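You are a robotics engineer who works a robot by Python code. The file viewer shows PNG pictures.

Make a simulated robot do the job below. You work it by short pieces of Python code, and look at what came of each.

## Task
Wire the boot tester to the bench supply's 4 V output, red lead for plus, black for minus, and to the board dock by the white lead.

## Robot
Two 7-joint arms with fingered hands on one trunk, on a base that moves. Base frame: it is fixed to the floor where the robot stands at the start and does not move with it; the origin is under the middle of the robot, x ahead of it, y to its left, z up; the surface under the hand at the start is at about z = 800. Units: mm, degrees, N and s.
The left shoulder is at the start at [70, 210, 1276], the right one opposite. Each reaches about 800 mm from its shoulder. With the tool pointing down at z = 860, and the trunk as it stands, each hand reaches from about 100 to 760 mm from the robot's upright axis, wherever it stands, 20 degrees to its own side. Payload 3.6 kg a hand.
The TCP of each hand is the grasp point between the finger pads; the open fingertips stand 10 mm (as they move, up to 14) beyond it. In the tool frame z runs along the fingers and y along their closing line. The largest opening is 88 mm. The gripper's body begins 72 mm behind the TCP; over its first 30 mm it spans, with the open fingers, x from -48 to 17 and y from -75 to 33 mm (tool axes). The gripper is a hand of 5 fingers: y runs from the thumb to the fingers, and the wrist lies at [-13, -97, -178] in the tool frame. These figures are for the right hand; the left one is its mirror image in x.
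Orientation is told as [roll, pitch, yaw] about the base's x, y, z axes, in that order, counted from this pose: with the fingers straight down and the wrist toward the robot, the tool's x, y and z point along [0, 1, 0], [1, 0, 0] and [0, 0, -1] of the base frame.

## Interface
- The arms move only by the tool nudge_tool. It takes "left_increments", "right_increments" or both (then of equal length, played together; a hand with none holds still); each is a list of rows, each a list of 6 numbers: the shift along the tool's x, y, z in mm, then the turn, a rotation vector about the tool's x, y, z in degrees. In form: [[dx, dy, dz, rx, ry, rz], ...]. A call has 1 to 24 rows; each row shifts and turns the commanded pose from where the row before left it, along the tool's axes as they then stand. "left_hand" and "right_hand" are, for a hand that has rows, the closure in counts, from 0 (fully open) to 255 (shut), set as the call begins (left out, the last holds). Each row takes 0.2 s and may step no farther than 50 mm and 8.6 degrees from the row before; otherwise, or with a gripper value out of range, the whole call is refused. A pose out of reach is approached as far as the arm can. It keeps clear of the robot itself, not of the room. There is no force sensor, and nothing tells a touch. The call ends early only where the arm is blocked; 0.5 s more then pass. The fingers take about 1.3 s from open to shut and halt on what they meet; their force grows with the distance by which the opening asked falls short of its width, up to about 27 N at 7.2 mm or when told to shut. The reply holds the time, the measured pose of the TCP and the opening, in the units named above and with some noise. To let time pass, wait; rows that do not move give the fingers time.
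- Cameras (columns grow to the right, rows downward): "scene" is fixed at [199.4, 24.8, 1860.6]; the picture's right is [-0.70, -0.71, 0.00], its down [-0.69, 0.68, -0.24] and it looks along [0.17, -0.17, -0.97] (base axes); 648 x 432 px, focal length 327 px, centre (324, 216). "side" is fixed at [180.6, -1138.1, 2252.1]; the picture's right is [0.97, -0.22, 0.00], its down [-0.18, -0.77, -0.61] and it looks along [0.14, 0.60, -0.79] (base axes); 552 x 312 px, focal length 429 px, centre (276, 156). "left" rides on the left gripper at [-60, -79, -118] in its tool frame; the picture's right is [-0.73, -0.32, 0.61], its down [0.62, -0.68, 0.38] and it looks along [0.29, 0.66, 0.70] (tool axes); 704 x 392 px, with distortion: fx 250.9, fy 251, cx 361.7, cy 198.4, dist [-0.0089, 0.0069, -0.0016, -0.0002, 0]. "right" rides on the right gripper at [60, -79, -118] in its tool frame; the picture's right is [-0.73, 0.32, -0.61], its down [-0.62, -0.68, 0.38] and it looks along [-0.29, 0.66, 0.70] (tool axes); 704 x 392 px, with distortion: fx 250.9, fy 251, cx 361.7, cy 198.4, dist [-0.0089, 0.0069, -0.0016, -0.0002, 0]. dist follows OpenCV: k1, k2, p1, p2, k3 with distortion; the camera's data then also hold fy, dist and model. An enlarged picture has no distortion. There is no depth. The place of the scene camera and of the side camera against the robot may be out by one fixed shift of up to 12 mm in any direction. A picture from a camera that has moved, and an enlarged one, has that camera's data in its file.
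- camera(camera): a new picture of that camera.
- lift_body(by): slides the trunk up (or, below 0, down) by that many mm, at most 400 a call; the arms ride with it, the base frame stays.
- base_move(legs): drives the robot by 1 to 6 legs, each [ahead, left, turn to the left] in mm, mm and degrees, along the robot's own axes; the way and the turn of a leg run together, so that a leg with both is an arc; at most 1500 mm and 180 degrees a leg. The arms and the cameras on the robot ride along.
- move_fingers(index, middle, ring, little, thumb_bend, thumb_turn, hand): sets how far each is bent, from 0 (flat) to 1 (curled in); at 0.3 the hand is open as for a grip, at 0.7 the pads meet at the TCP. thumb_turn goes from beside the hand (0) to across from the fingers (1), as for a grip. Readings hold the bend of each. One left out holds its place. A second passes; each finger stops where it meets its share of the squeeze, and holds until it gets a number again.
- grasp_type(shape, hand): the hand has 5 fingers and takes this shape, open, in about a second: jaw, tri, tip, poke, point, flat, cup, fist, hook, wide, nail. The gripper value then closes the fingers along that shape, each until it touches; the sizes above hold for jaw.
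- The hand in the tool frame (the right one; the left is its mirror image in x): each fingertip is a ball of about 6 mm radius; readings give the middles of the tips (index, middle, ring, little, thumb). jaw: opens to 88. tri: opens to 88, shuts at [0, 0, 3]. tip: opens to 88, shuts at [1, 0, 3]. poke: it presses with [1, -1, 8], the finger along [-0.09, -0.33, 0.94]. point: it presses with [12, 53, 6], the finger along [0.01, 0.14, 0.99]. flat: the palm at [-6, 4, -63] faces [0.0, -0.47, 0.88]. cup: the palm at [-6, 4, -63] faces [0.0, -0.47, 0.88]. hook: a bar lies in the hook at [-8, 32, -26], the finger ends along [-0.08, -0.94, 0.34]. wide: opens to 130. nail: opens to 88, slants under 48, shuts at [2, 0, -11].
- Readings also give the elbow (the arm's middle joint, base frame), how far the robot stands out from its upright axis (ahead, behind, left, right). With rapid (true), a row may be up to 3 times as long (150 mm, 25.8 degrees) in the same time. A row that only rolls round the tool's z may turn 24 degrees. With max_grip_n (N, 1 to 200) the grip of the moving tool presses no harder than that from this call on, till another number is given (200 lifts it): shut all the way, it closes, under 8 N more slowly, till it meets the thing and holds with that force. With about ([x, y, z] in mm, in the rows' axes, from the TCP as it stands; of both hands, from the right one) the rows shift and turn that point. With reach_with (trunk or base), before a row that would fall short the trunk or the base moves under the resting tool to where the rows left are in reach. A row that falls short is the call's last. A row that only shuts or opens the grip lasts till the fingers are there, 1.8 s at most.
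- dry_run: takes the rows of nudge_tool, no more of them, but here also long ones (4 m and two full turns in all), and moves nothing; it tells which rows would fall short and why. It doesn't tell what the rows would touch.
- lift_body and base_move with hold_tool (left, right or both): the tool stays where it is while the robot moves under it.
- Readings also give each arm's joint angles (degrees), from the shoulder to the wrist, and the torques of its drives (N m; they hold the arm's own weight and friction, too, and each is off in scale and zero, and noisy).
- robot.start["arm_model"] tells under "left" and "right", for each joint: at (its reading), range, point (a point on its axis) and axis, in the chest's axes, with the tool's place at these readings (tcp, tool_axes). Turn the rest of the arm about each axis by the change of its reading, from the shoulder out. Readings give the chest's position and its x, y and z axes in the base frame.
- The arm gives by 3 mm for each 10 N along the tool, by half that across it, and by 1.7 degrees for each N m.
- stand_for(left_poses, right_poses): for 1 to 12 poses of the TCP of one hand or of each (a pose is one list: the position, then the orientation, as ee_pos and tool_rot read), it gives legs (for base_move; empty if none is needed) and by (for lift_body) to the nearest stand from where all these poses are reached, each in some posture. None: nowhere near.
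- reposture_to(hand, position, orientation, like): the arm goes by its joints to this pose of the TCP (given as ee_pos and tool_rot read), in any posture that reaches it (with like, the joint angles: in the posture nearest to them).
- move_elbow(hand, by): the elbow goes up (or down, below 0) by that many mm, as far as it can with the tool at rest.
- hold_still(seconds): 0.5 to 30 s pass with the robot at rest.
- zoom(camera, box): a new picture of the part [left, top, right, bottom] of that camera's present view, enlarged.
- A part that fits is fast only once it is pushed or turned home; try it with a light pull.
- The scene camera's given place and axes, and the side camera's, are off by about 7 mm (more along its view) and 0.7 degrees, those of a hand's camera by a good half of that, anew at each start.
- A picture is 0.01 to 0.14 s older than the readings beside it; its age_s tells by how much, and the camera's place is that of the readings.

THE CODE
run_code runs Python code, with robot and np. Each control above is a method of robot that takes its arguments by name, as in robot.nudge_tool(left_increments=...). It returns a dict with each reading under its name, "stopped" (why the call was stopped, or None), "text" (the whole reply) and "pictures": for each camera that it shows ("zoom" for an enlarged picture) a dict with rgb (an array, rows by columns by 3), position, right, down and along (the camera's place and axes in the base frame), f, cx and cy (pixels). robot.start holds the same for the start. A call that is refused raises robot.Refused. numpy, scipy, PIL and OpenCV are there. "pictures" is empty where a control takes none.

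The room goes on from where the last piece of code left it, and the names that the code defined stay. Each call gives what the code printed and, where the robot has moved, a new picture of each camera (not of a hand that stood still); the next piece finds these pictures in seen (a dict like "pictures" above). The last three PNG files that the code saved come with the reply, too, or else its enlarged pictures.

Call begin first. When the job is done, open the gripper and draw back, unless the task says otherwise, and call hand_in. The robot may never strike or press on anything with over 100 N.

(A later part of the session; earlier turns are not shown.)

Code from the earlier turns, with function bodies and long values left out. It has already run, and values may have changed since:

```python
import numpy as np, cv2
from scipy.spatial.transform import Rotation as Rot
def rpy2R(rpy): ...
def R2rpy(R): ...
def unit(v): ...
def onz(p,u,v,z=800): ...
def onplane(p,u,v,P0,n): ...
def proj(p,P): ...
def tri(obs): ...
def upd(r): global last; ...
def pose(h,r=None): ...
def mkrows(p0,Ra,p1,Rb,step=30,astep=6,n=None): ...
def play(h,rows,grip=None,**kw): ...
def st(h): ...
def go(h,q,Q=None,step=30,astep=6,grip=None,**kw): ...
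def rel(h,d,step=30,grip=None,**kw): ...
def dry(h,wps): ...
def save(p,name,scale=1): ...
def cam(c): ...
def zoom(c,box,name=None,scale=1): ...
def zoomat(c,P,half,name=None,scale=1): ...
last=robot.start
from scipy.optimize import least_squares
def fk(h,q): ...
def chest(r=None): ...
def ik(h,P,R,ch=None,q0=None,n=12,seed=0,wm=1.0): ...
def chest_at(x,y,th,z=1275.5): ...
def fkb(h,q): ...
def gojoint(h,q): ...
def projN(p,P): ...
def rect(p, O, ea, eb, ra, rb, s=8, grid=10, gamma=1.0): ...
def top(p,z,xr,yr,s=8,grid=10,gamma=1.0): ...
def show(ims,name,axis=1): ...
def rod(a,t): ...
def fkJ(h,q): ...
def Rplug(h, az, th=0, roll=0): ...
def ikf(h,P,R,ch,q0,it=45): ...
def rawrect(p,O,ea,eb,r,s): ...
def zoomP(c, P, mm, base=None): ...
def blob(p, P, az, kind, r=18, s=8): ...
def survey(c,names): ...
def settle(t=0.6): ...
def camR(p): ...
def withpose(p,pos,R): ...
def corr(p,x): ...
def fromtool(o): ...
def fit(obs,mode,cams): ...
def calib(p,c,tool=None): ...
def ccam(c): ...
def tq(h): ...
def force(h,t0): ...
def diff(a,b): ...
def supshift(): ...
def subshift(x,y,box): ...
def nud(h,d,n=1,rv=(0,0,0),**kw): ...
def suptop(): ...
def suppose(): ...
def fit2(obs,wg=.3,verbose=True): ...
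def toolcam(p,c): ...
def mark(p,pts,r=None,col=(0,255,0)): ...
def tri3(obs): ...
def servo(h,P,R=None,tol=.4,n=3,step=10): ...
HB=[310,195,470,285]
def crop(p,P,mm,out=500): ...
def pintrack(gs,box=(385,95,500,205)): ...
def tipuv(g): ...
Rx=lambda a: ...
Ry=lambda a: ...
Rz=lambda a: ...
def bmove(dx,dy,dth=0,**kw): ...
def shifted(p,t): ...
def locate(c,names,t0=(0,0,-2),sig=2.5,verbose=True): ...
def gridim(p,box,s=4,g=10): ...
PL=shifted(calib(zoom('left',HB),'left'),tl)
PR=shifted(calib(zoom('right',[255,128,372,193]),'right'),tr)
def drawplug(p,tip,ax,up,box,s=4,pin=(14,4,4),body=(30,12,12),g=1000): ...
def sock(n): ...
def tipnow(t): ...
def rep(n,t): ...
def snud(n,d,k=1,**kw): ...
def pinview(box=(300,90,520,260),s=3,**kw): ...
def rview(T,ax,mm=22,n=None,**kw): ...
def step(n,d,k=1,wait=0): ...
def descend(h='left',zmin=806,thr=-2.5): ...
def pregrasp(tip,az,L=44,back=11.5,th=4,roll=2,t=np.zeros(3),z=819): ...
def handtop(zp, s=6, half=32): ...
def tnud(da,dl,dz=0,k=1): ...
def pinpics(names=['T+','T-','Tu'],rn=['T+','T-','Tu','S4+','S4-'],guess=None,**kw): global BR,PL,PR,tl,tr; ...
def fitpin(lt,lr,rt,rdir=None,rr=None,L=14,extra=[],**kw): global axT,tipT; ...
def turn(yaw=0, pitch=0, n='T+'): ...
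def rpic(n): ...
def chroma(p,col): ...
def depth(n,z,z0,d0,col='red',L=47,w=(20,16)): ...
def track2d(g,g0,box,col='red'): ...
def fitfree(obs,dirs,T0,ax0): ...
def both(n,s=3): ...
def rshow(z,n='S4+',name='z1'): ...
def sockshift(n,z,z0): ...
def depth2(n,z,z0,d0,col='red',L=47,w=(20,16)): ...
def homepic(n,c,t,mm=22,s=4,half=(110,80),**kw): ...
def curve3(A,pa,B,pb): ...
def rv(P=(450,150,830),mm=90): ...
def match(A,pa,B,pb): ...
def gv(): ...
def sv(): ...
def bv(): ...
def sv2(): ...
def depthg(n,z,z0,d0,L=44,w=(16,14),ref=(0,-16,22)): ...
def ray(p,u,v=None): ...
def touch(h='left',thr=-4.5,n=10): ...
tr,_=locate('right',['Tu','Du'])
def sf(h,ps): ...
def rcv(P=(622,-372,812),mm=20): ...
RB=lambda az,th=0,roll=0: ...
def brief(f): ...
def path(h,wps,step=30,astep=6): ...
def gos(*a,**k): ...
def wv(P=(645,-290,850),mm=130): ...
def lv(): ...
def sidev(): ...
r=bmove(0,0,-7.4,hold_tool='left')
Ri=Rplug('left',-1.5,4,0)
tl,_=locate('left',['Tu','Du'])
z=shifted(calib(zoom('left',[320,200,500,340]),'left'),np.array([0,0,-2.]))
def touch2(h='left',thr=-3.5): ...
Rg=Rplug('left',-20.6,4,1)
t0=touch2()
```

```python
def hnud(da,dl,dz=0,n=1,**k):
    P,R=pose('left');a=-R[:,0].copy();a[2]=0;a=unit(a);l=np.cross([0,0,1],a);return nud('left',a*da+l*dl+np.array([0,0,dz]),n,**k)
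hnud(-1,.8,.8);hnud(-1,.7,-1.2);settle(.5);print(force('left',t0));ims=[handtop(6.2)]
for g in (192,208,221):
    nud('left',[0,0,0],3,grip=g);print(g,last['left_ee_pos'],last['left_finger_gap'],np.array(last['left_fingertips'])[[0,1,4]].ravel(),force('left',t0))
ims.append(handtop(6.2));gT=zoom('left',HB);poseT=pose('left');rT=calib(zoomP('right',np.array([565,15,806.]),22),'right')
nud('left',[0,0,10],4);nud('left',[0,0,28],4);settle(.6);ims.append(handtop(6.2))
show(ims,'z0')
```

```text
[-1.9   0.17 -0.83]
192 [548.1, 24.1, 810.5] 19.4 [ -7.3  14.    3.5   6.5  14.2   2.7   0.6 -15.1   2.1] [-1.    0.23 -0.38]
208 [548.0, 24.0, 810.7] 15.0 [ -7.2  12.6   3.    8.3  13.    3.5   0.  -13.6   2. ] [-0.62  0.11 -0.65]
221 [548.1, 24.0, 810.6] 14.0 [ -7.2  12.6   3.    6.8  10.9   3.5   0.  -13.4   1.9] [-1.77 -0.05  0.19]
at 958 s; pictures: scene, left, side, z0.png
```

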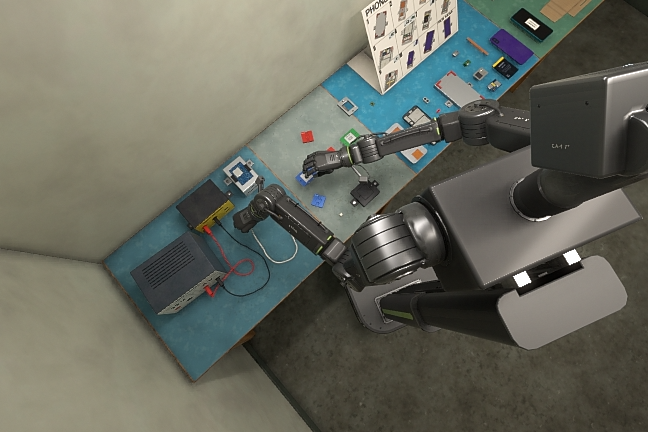

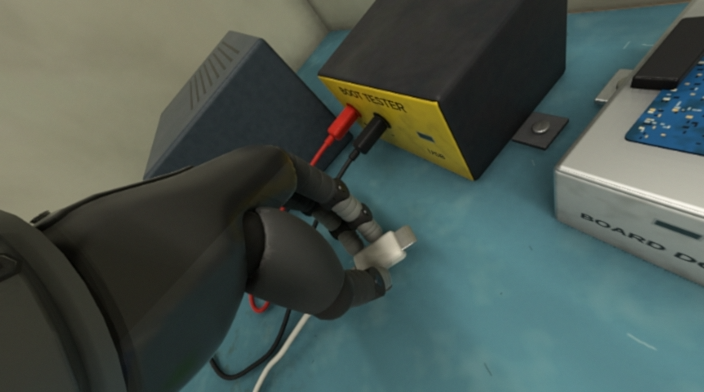

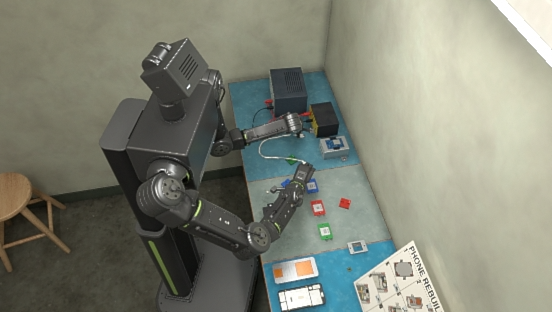

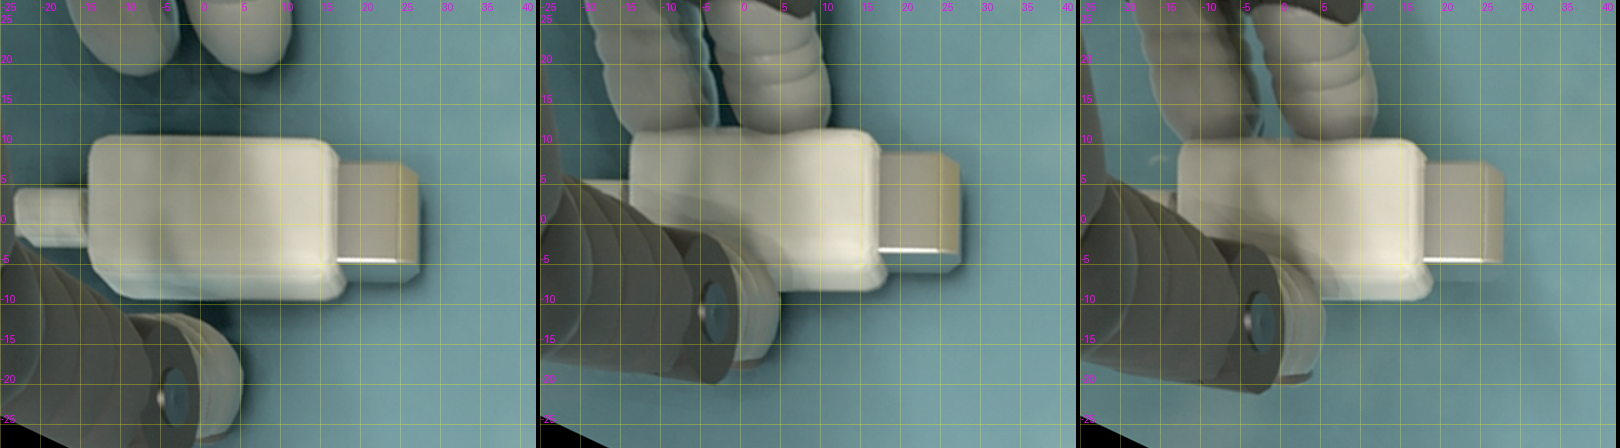

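```python
Ri=Rplug('left',-1.5,4,1)
gos('left',[([558,48,850],Ri)],step=7,astep=3)
gos('right',[([530,-170,895],[0,-35,60])],step=15,astep=4);settle(.8)
# plug frame: origin = middle of the tip, columns = ahead, left, up; stored in the tool frame
def frame0(tip,lean=4,roll=1):
    R=Rplug('left',0,lean,roll);return np.array(R.T@np.array(tip,float)),R.T
PT,FT=frame0([28,.8,-6.0])
DIM=dict(sl=10,sw=12,sh=4.5,ch=2.3,ci=1.0,bl=30,bw=16.5,bh=8.5)
def plugnow(t):
    P,R=pose('left');return P+t+R@PT,R@FT
def wire(p,O,F,box,s,g=20,slot=None):
    im=np.ascontiguousarray(cv2.resize(p['rgb'][box[1]:box[3],box[0]:box[2]],None,fx=s,fy=s,interpolation=cv2.INTER_CUBIC))
    px=lambda X:tuple(np.round((proj(p,X)-box[:2]+.5)*s-.5).astype(int).tolist())
    for u in range(-(-box[0]//g)*g,box[2],g):
        x=int((u-box[0]+.5)*s);cv2.line(im,(x,0),(x,8),(255,0,255),1);cv2.putText(im,str(u),(x+2,18),0,.4,(255,0,255))
    for v in range(-(-box[1]//g)*g,box[3],g):
        y=int((v-box[1]+.5)*s);cv2.line(im,(0,y),(8,y),(255,0,255),1);cv2.putText(im,str(v),(10,y+4),0,.4,(255,0,255))
    D=DIM
    def ring(x,w,h): return [O+F@[x,a*w/2,b*h/2] for a,b in ((1,1),(-1,1),(-1,-1),(1,-1))]
    def loft(rs,col):
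        for r in rs:
            for i in range(4): cv2.line(im,px(r[i]),px(r[(i+1)%4]),col,1,cv2.LINE_AA)
        for r,q in zip(rs,rs[1:]):
            for i in range(4): cv2.line(im,px(r[i]),px(q[i]),col,1,cv2.LINE_AA)
    if O is not None:
        loft([ring(0,D['sw']-2*D['ci'],D['sh']-2*D.get('cz',D['ci'])),ring(-D['ch'],D['sw'],D['sh']),ring(-D['sl'],D['sw'],D['sh'])],(0,255,0))
        loft([ring(-D['sl'],D['bw'],D['bh']),ring(-D['sl']-D['bl'],D['bw'],D['bh'])],(0,200,255))
    if slot:
        S,a=sock(slot[0]);l=np.cross([0,0,1],a);loft([[S+l*i*slot[1]/2+np.array([0,0,j*slot[2]/2]) for i,j in ((1,1),(-1,1),(-1,-1),(1,-1))]],(255,0,0))
    return im
def upics(ln,rn,draw=True,loc=True):
    global tl,tr,PL,PR
    if loc: tl,_=locate('left',ln,t0=(-.5,1,-2));tr,_=locate('right',rn,t0=(.5,0,0))
    O,F=plugnow(tl);PL=shifted(calib(zoom('left',HB),'left'),tl);PR=shifted(calib(zoomP('right',O-F[:,0]*10,25),'right'),tr)
    ushow(draw)
def ushow(draw=True,name='z0'):
    O,F=plugnow(tl);u,v=proj(PR,O-F[:,0]*8).astype(int);a,b=proj(PL,O-F[:,0]*7).astype(int)
    show([wire(PL,O if draw else None,F,(a-90,b-80,a+80,b+80),5),wire(PR,O if draw else None,F,(u-60,v-50,u+50,v+50),8,10)],name)
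upics(['Tu','Du'],['Tu','Du']);ushow(False,'z1')
```

```text
left pos [557.0, 47.3, 850.8] rot [-3.9, -0.9, 88.1] gap 12.5 q [6.6, 0.3, 35.9, 89.0, -39.2, -80.8, 76.9] elb [244.8, -120.9, 1034.4] t 960.2
right pos [529.1, -170.4, 894.0] rot [-0.2, -34.8, 60.0] gap 18.2 q [49.3, -12.4, -103.7, 44.9, 13.0, 15.4, 43.3] elb [259.7, -500.0, 1138.3] t 962.6
left offset [-0.26  1.05 -1.93] used ['Tu'] res [ 0. -0.] sd [0.41 1.25 2.13]
right offset [ 1.26  0.04 -0.11] used ['Tu', 'Du'] res [ 0.01  0.01 -0.01 -0.  ] sd [0.55 0.6  0.27]
at 963 s; pictures: scene, right, left, side, z0.png, z1.png
```

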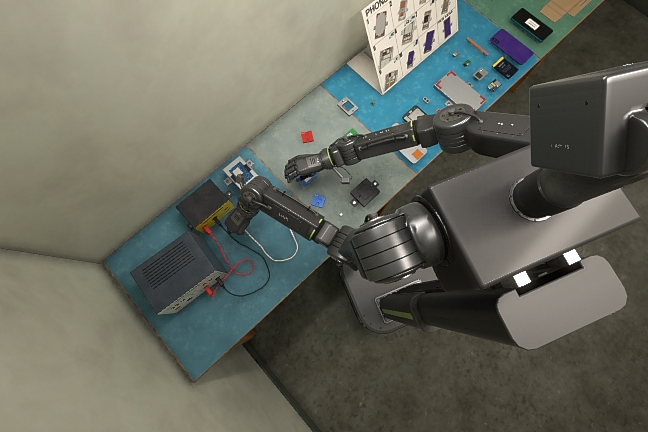

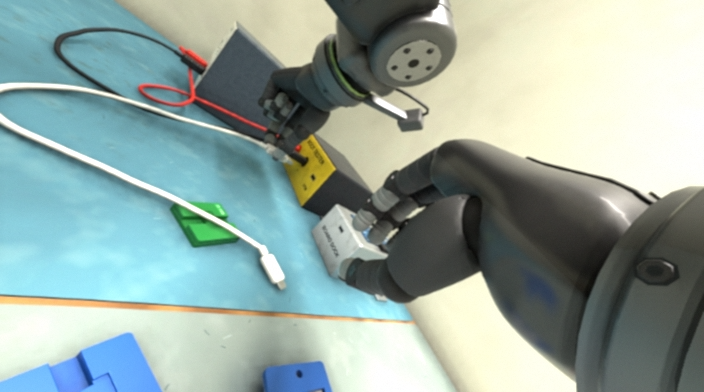

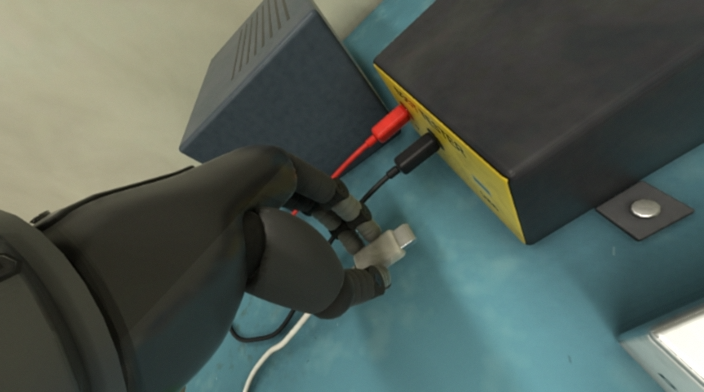

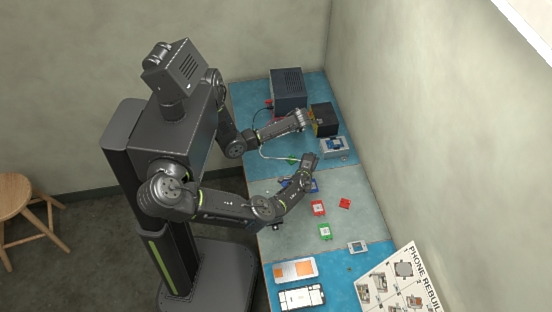

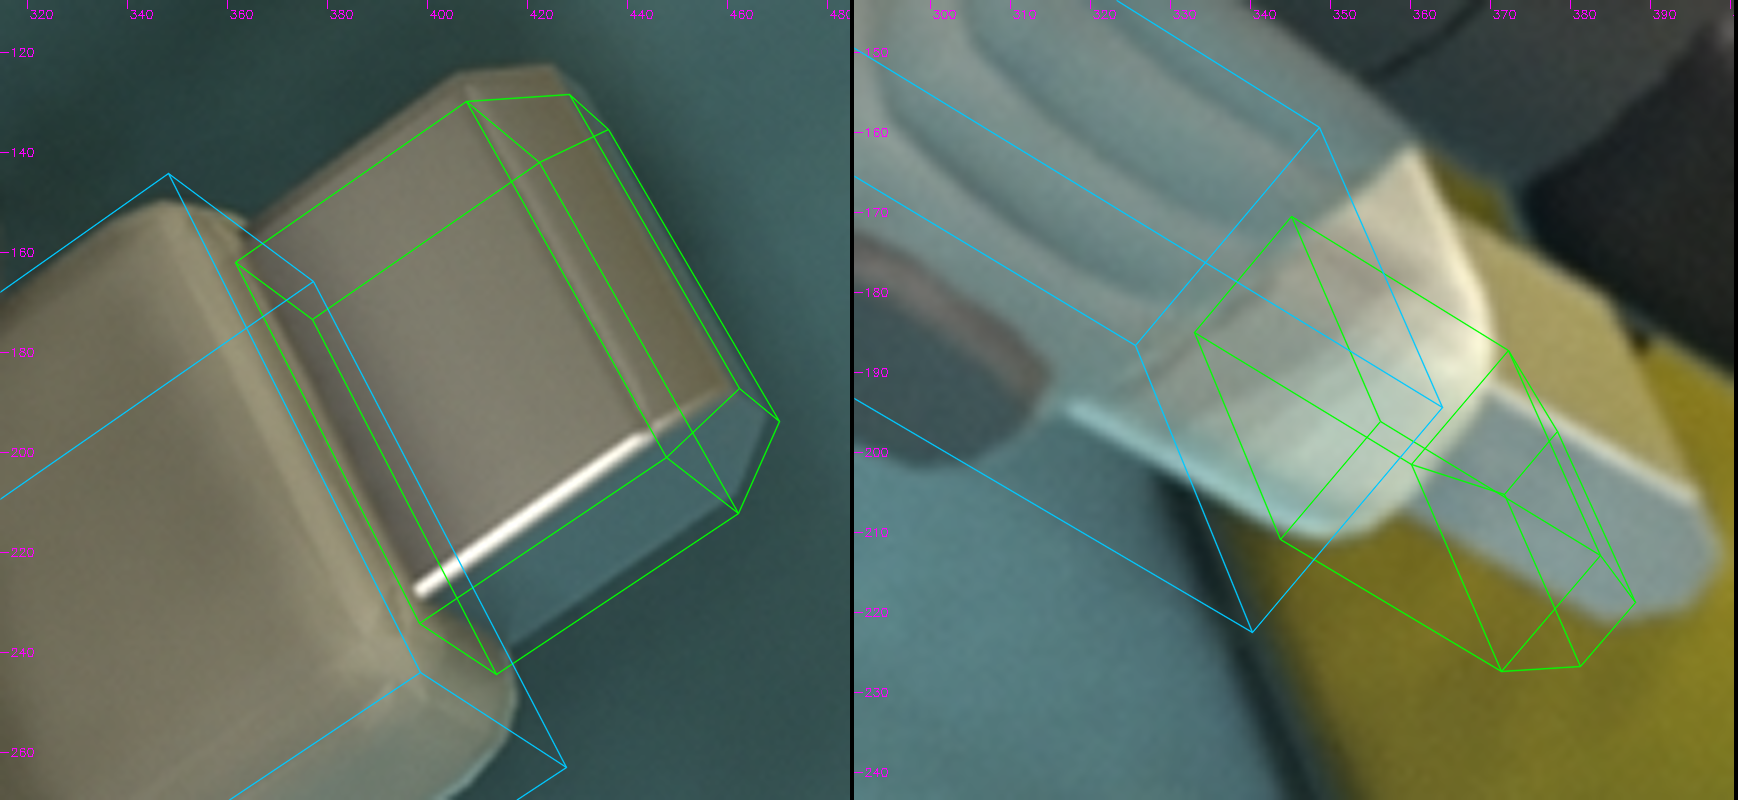

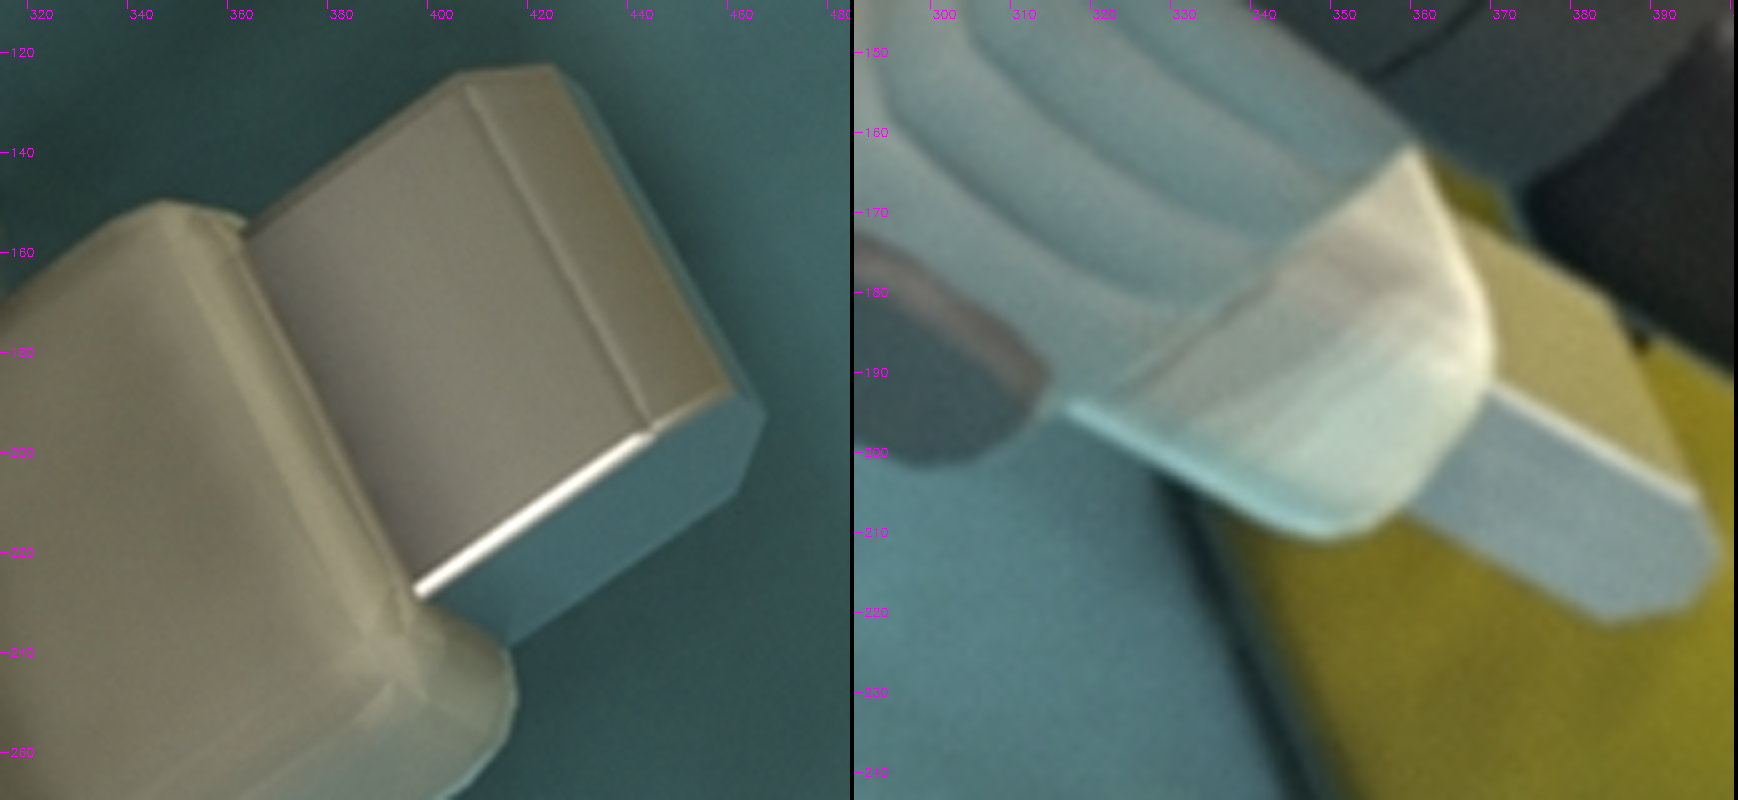

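```python
def dispmaps():
    O,F=plugnow(tl);u,v=proj(PR,O-F[:,0]*8).astype(int);a,b=proj(PL,O-F[:,0]*7).astype(int)
    return (lambda q:(np.array(q,float)+.5)/5-.5+[a-90,b-80]),(lambda q:(np.array(q,float)-[854,0]+.5)/8-.5+[u-60,v-50])
def fitplug(Lp,Rp,Ll=[],Rl=[],dirs=[],free=('ch','ci','cz'),maps=None):
    # keys: (section, side, top): section t(ip)/c(hamfer)/r(oot), side +1 left, top +1
    global PT,FT
    mL,mR=maps or dispmaps();P,R=pose('left');DIM.setdefault('cz',DIM['ci']);D0=dict(DIM)
    def model(x):
        D=dict(D0);D.update({k:D0[k]+v for k,v in zip(free,x[6:])});return PT+x[:3],FT@Rot.from_rotvec(x[3:6],degrees=True).as_matrix(),D
    def res(x):
        p0,F0,D=model(x);O=P+tl+R@p0;F=R@F0;o=[]
        def pt(k):
            s,a,b=k;w,h=(D['sw']-2*D['ci'],D['sh']-2*D['cz']) if s=='t' else (D['sw']-.2,D['sh']-.2)
            return O+F@[{'t':0,'c':-D['ch'],'r':-D['sl']}[s],a*w/2,b*h/2]
        for p,m,pts,lns,sg in ((PL,mL,Lp,Ll,.15),(PR,mR,Rp,Rl,.2)):
            sc=np.linalg.norm(O-p['position'])/p['f']
            for k,q in pts.items(): o+=list((proj(p,pt(k))-m(q))*sc/sg)
            for (a,b),q in lns:
                A_,B_=proj(p,pt(('r',a,b))),proj(p,pt(('c',a,b)));e=unit(B_-A_);d=m(q)-A_;o.append((e[0]*d[1]-e[1]*d[0])*sc/sg)
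        for c,X,q1,q2,sg in dirs:
            p,m=(PL,mL) if c=='L' else (PR,mR);e=unit(proj(p,O+F@(np.array(X,float)+[5,0,0]))-proj(p,O+F@(np.array(X,float)-[5,0,0])));d=unit(m(q2)-m(q1));o.append(np.degrees(e[0]*d[1]-e[1]*d[0])/sg)
        return np.r_[o,x[:3]/5,x[3:6]/6,x[6:]/.5]
    s=least_squares(res,np.zeros(6+len(free)));PT,FT,D=model(s.x);DIM.update(D)
    print('PT',PT,'change',s.x.round(2),'sd',np.sqrt(np.diag(np.linalg.inv(s.jac.T@s.jac))).round(2),'\nres',s.fun[:-(6+len(free))].round(1))
def urep(n,t=None):
    S,a=sock(n);O,F=plugnow(tl if t is None else t);l=np.cross([0,0,1],a);d=O-S
    ang=np.degrees([F[:,0]@l,F[2,0],F[2,1]])
    print('tip vs',n,': along %.2f left %.2f up %.2f | yaw %.1f pitch %.1f roll(left side up) %.1f'%(d@a,d@l,d[2],*ang));return np.array([d@a,d@l,d[2]]),ang
def uturn(n,yaw=0,pitch=0,roll=0):
    S,a=sock(n);l=np.cross([0,0,1],a);P,R=pose('left');Q=Rz(yaw)@rod(l,np.radians(-pitch))@rod(a,np.radians(roll))@R
    return play('left',mkrows(P,R,P+R@PT-Q@PT,Q,10,2))
mp=dispmaps();print(mp[0]((27,52)),mp[1]((931,52)))
fitplug({('c',1,1):(460,72),('t',1,1):(553,66),('t',-1,1):(733,386),('t',-1,-1):(766,413),('c',-1,1):(653,435),('c',-1,-1):(738,491),('r',-1,1):(416,596),('r',-1,-1):(508,646),('r',1,1):(245,233)},
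 {('c',-1,1):(1697,497),('t',-1,1):(1720,548),('t',-1,-1):(1690,607),('c',-1,-1):(1612,626),('c',1,1):(1608,298)},
 Rl=[((-1,1),(1490,387)),((-1,-1),(1410,513)),((1,1),(1455,213))],dirs=[('R',(-15,-8,-4),(1065,417),(1290,535),1.)],maps=mp)
urep('Tu');print(DIM);ushow()
```

```text
[320. 120.] [300.19 150.06]
PT [-28.63  -0.5    4.55] change [-1.11 -1.2  -3.4   0.3  -4.54 -1.82 -0.05 -0.23  0.24] sd [0.06 0.08 0.1  0.68 0.69 0.49 0.09 0.1  0.1 ] 
res [ 0.3  0.1  1.6 -1.5  0.3 -1.2  1.2 -1.9 -0.3  0.6 -0.8 -1.  -1.8  2.1 -2.9  0.8 -2.2  1.1 -0.4  0.9  2.1  1.4  0.7  0.7 -0.4 -1.   0.8  1.3 -1.1
 -0.5 -1.2  0.8]
tip vs Tu : along -43.05 left -1.16 up 3.99 | yaw -2.2 pitch 4.4 roll(left side up) 0.3
{'sl': 10, 'sw': 12, 'sh': 4.5, 'ch': np.float64(2.247065593349207), 'ci': np.float64(0.7682745408490554), 'bl': 30, 'bw': 16.5, 'bh': 8.5, 'cz': np.float64(1.242665993380611)}
at 963 s; pictures: z0.png
```

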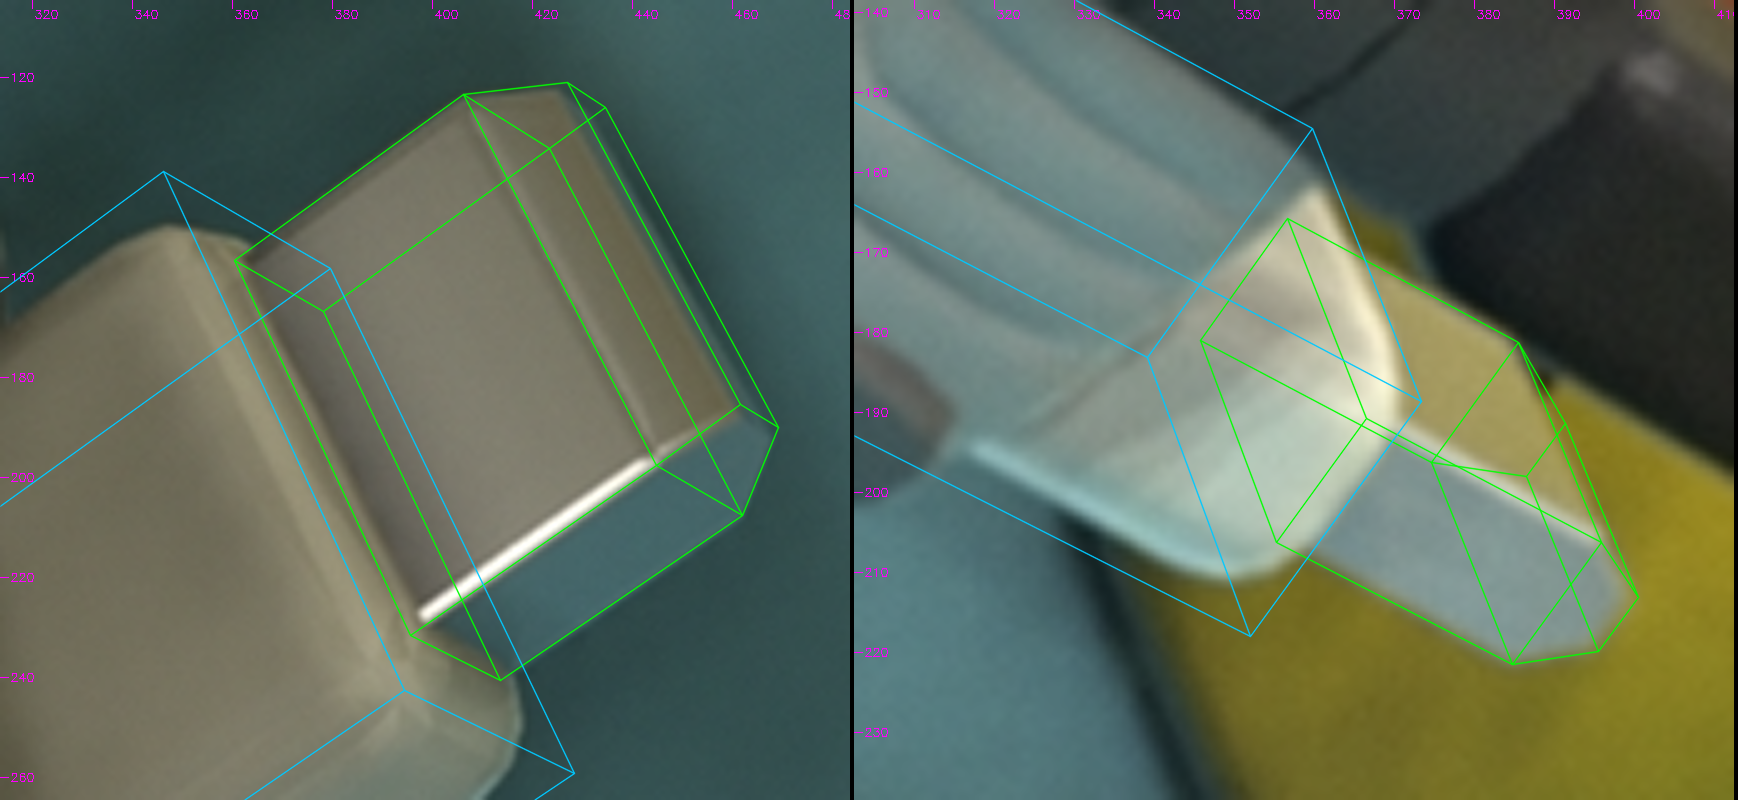

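```python
r=uturn('Tu',1.8,-4,-.2);print(r.get('stopped'));snud('Tu',[0,1.2,-4],2);settle(.8);st('left')
upics(['Tu','Du'],['Tu','Du']);urep('Tu');ushow(False,'z1')
```

```text
None
left pos [556.9, 48.3, 848.2] rot [-0.1, -0.7, 90.1] gap 14.0 q [12.8, -3.1, 42.5, 85.7, -46.5, -80.4, 72.2] elb [263.7, -145.3, 1041.0] t 966.5
left offset [-0.5  1.  -2. ] used [] res [] sd [2.5 2.5 2.5]
right offset [ 1.17 -0.01 -0.07] used ['Tu', 'Du'] res [ 0.01  0.01 -0.   -0.  ] sd [0.55 0.6  0.27]
tip vs Tu : along -43.64 left 0.59 up -0.49 | yaw -0.2 pitch 0.6 roll(left side up) -0.1
at 966 s; pictures: scene, left, side, z0.png, z1.png
```

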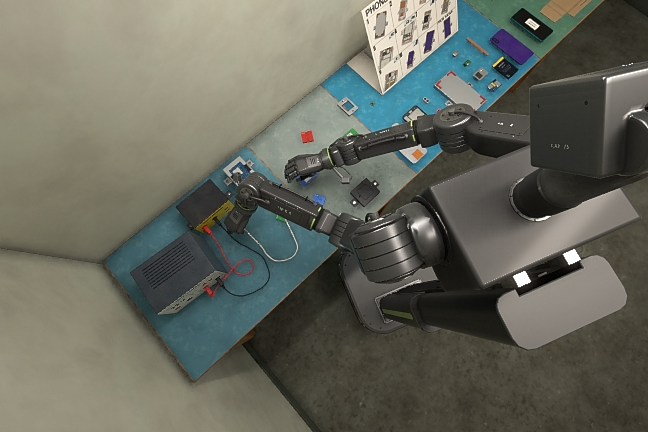

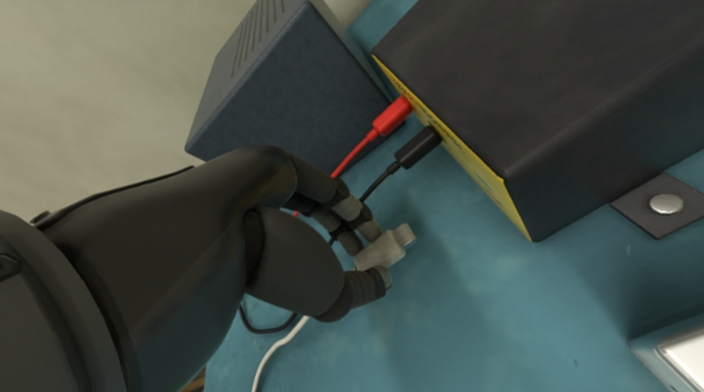

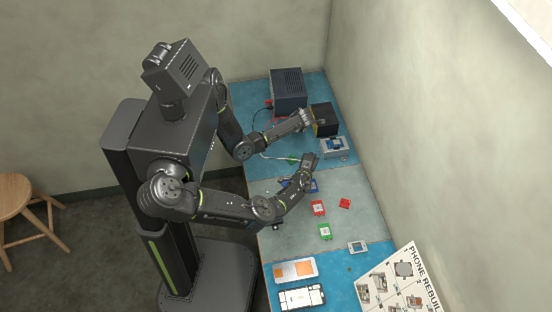

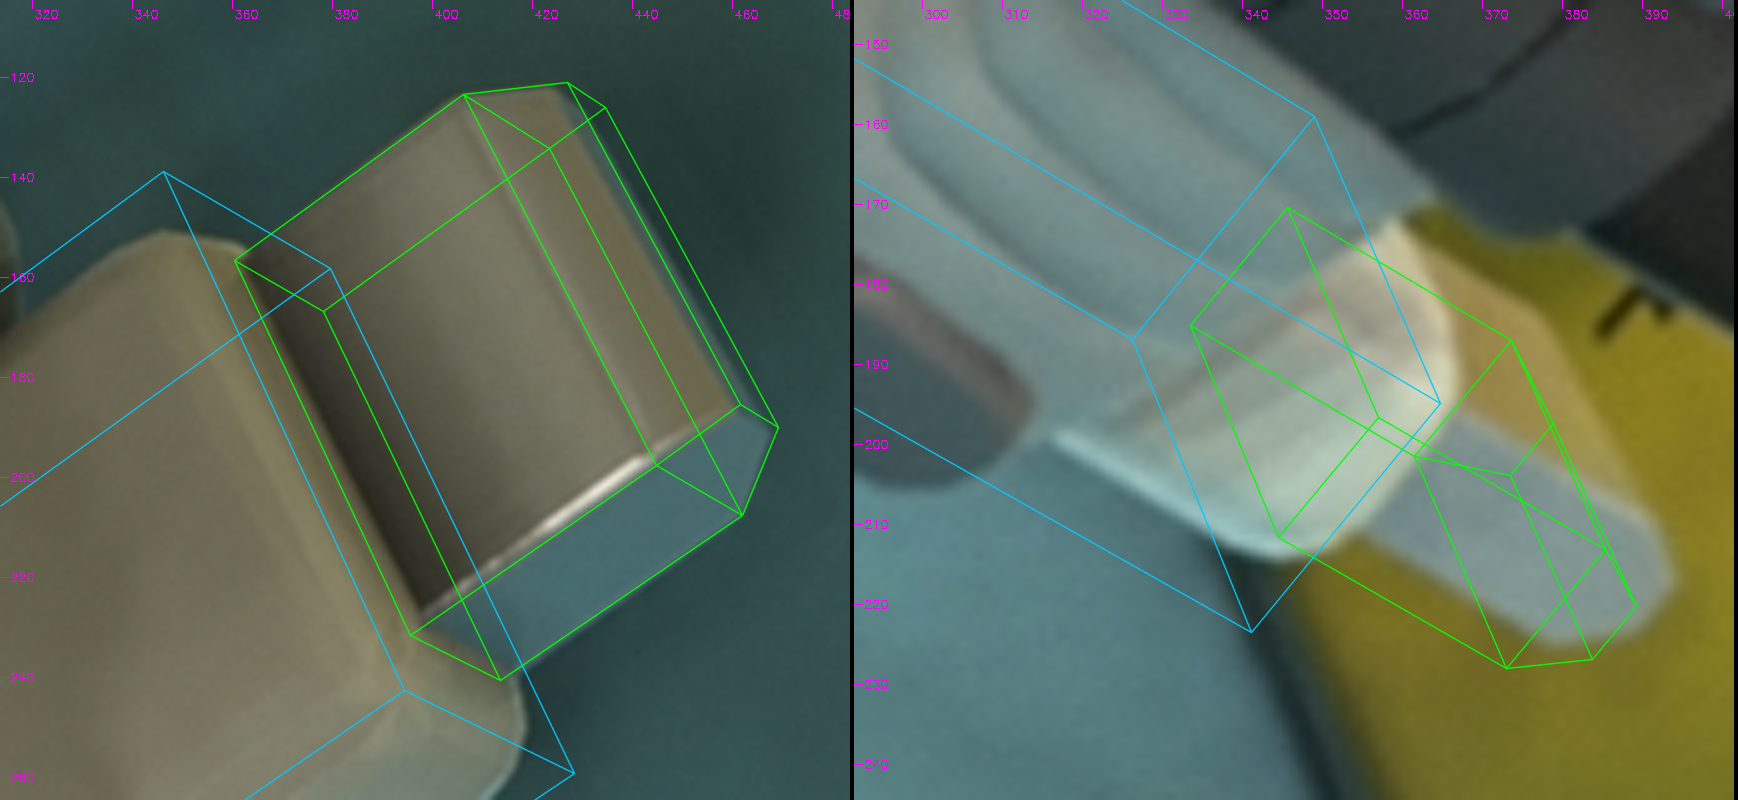

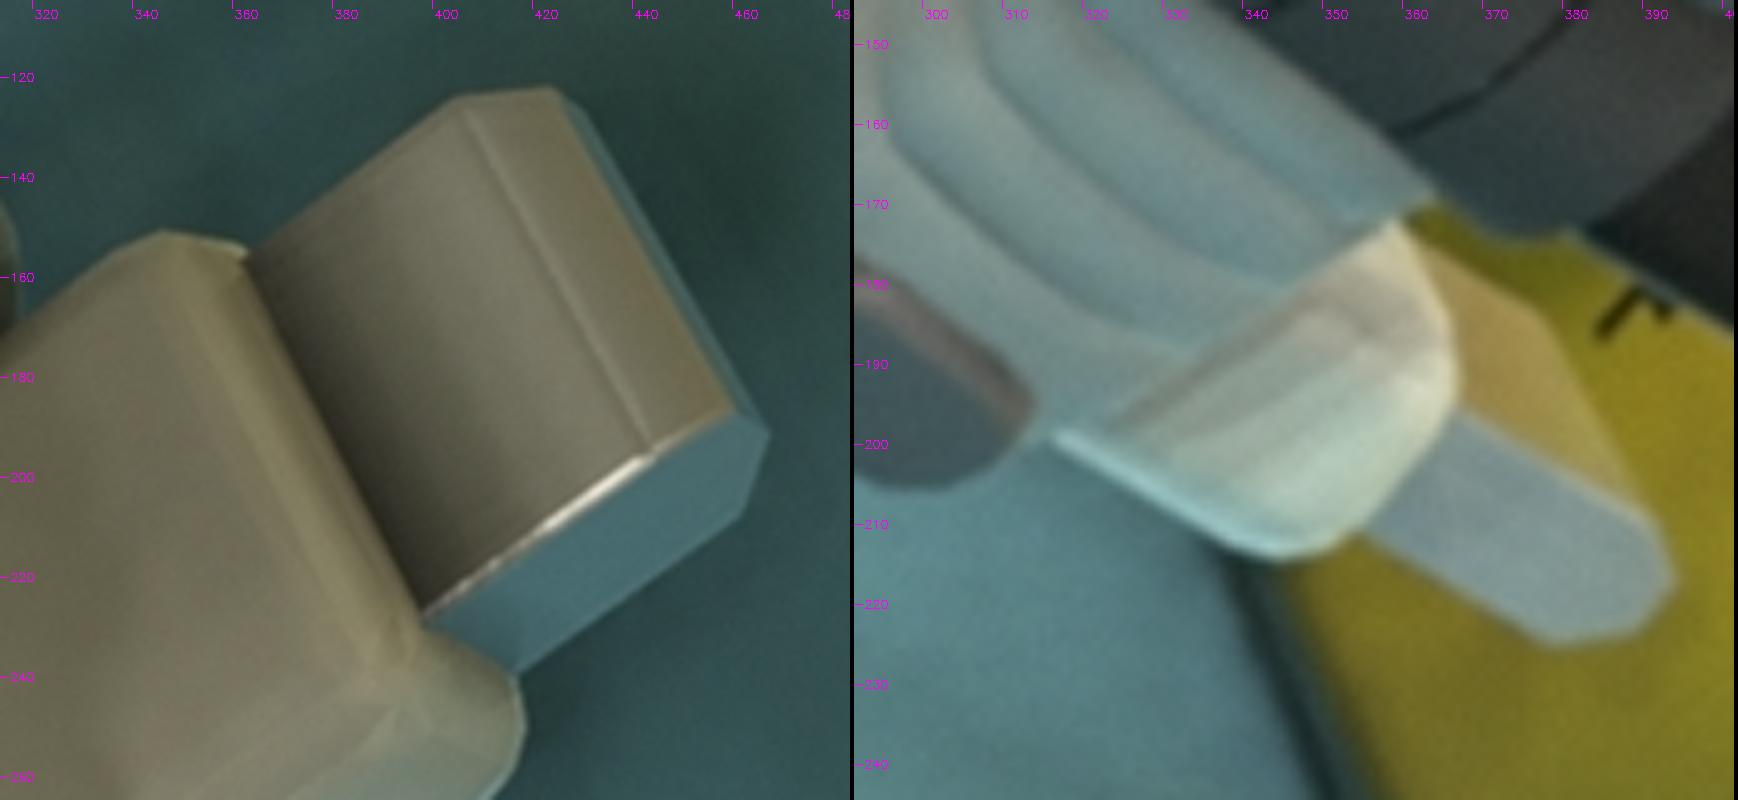

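```python
snud('Tu',[-20,0,-1],3);settle(.8)
upics(['Tu','Du'],['Tu','Du']);urep('Tu')
Cn=np.array([628.3,21.5,880.])
cL=shifted(calib(zoomP('left',Cn,12),'left'),tl);cR=shifted(calib(zoomP('right',Cn,12),'right'),tr)
def around(p,X,h=30,s=8):
    u,v=proj(p,X).astype(int);im=wire(p,None,None,(u-h,v-h,u+h,v+h),s,10);q=((proj(p,X)-[u-h,v-h]+.5)*s).astype(int);cv2.drawMarker(im,tuple(q.tolist()),(0,255,0),cv2.MARKER_CROSS,8);return im
show([around(cL,Cn,60,5),around(cR,Cn,30,10)],'z1')
```

```text
left offset [-0.47  0.97 -2.01] used ['Tu'] res [0. 0.] sd [0.6  1.22 2.1 ]
right offset [ 1.2  -0.03 -0.1 ] used ['Tu', 'Du'] res [ 0.01  0.   -0.01 -0.  ] sd [0.55 0.6  0.27]
tip vs Tu : along -63.94 left 1.04 up -0.59 | yaw -0.2 pitch 0.6 roll(left side up) -0.1
at 969 s; pictures: scene, left, side, z0.png, z1.png
```

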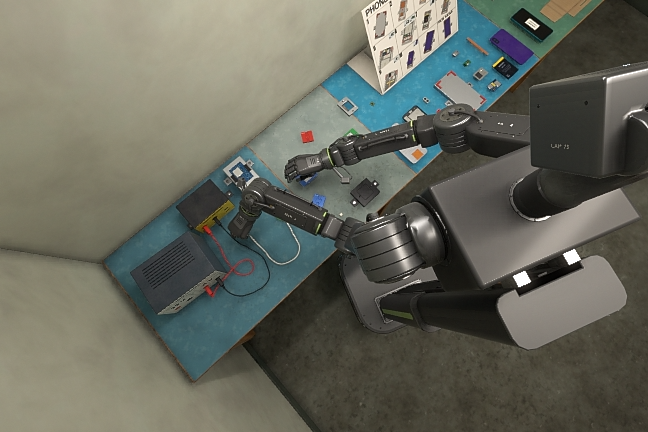

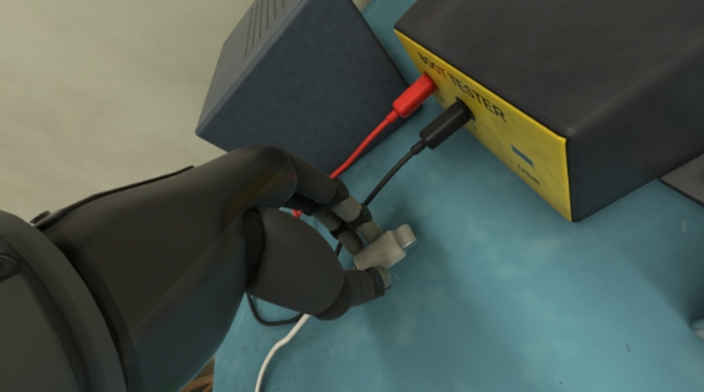

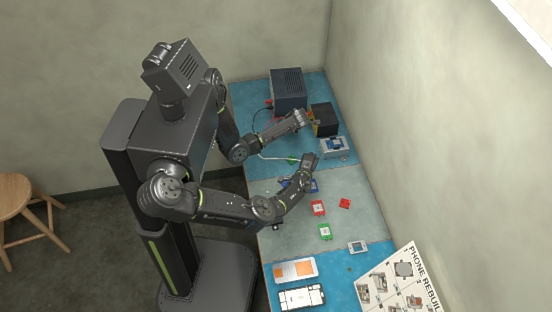

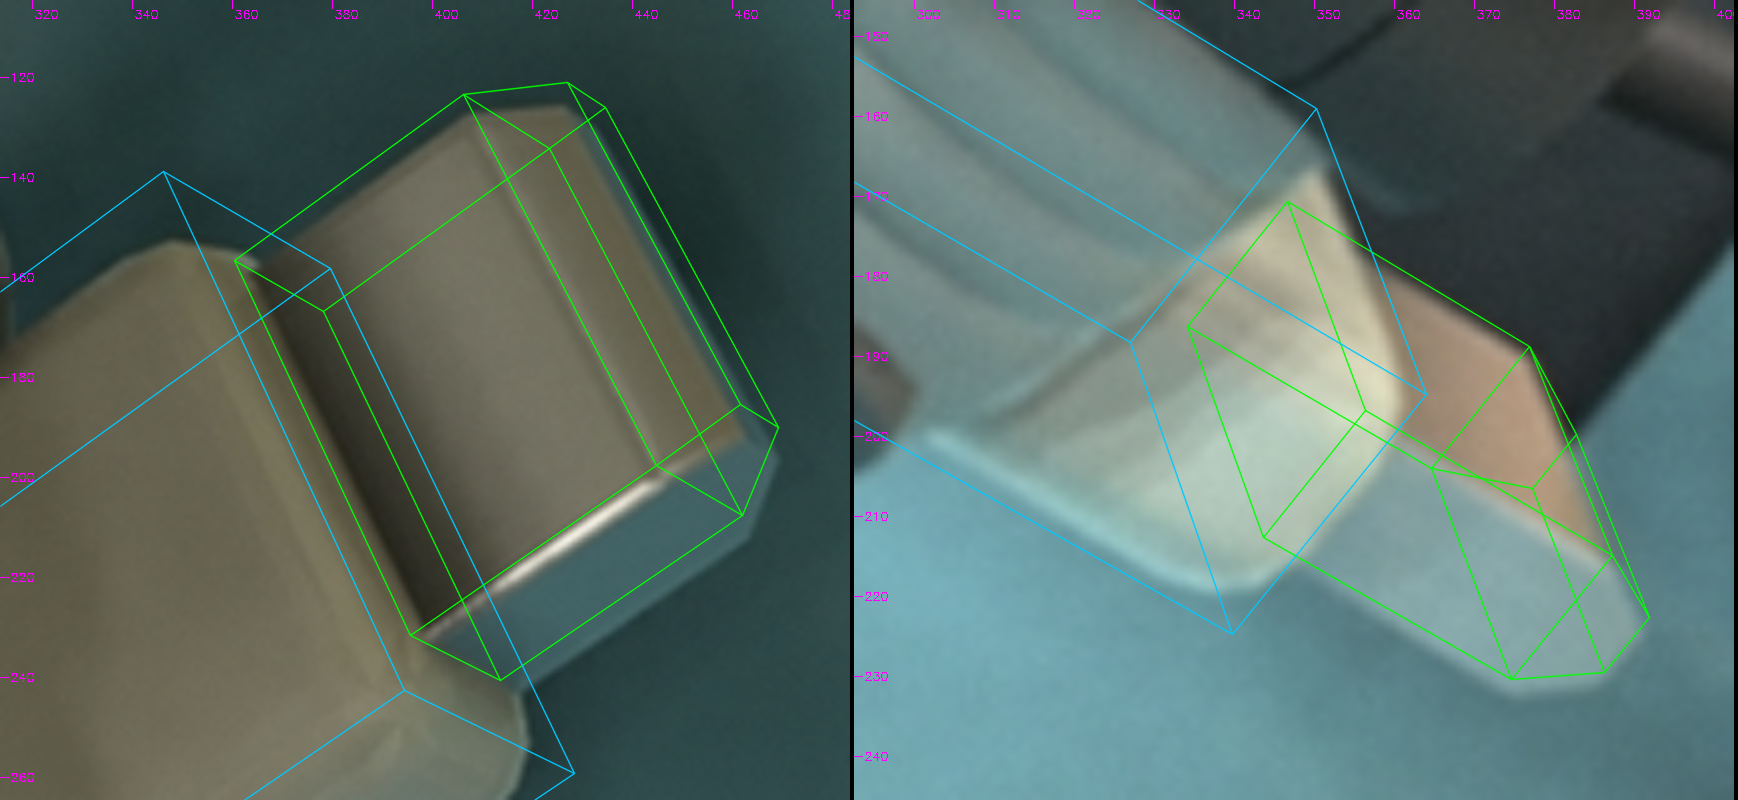

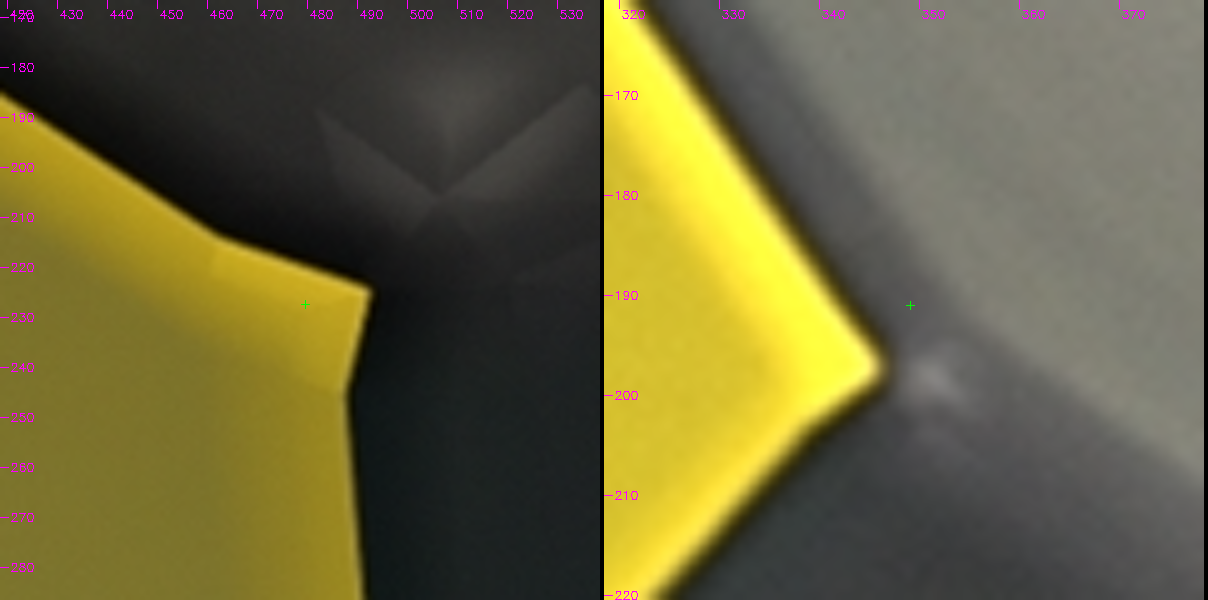

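```python
def tri2(p,q,uv1,uv2):
    d1,d2=ray(p,uv1),ray(q,uv2);s=np.linalg.lstsq(np.c_[d1,-d2],q['position']-p['position'],rcond=None)[0]
    X1=p['position']+s[0]*d1;X2=q['position']+s[1]*d2;return X1,np.linalg.norm(X1-X2)
Cn,e=tri2(cL,cR,(493,224.5),(346.9,197.3));print(Cn,e)
fitplug({('c',1,1):(472,113),('t',1,1):(565,105),('t',-1,1):(746,437),('t',-1,-1):(778,459),('c',-1,1):(665,480),('c',-1,-1):(750,537),('r',-1,1):(424,636),('r',-1,-1):(518,694),('r',1,1):(260,263)},
 {('c',-1,1):(1612,563),('t',-1,1):(1648,625),('t',-1,-1):(1605,682),('c',-1,-1):(1518,697),('c',1,1):(1524,358)},
 Rl=[((-1,1),(1398,440)),((-1,-1),(1300,572)),((1,1),(1380,277))],dirs=[('R',(-15,-8,-4),(920,445),(1190,588),1.)],free=())
d,ang=urep('Tu')
snud('Tu',[-d[0]-8,-d[1],-d[2]],8);settle(.8);urep('Tu')
def uclose(n='Tu',slot=(13.7,6),corner=True):
    global PL,PR,cL
    S,a=sock(n);O,F=plugnow(tl);PL=shifted(calib(zoom('left',HB),'left'),tl);PR=rpic(n)
    u,v=proj(PR,S-a*4).astype(int);x,y=proj(PL,O-F[:,0]*7).astype(int)
    show([wire(PL,O,F,(x-90,y-80,x+80,y+80),5),wire(PR,O,F,(u-60,v-50,u+50,v+50),8,10,slot=(n,)+slot)],'z0')
    im=[wire(PR,None,F,(u-60,v-50,u+50,v+50),8,10)]
    if corner: cL=shifted(calib(zoomP('left',Cn,12),'left'),tl);im=[around(cL,Cn,60,5)]+im;print('corner px',proj(cL,Cn))
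    show(im,'z1')
uclose()
```

```text
[629.58  21.97 878.34] 0.14049987288334007
PT [-28.62  -1.11   4.53] change [ 0.   -0.6  -0.02 -0.07 -1.92 -1.23] sd [0.05 0.08 0.09 0.63 0.69 0.48] 
res [ 1.2  0.   2.5 -1.3 -0.  -1.8  1.4 -1.9 -0.6  1.  -0.3 -1.2 -1.1  2.9 -1.8 -0.3 -1.4  2.6 -0.8  0.2  0.3 -0.   0.3 -0.1 -0.5 -1.6  1.2  0.8 -1.2
  0.2 -0.1 -0.2]
tip vs Tu : along -63.92 left 0.43 up -0.59 | yaw -1.4 pitch 2.6 roll(left side up) -0.1
tip vs Tu : along -5.79 left 0.15 up -0.49 | yaw -1.4 pitch 2.6 roll(left side up) -0.1
corner px [374.6  280.78]
at 972 s; pictures: scene, left, side, z0.png, z1.png
```

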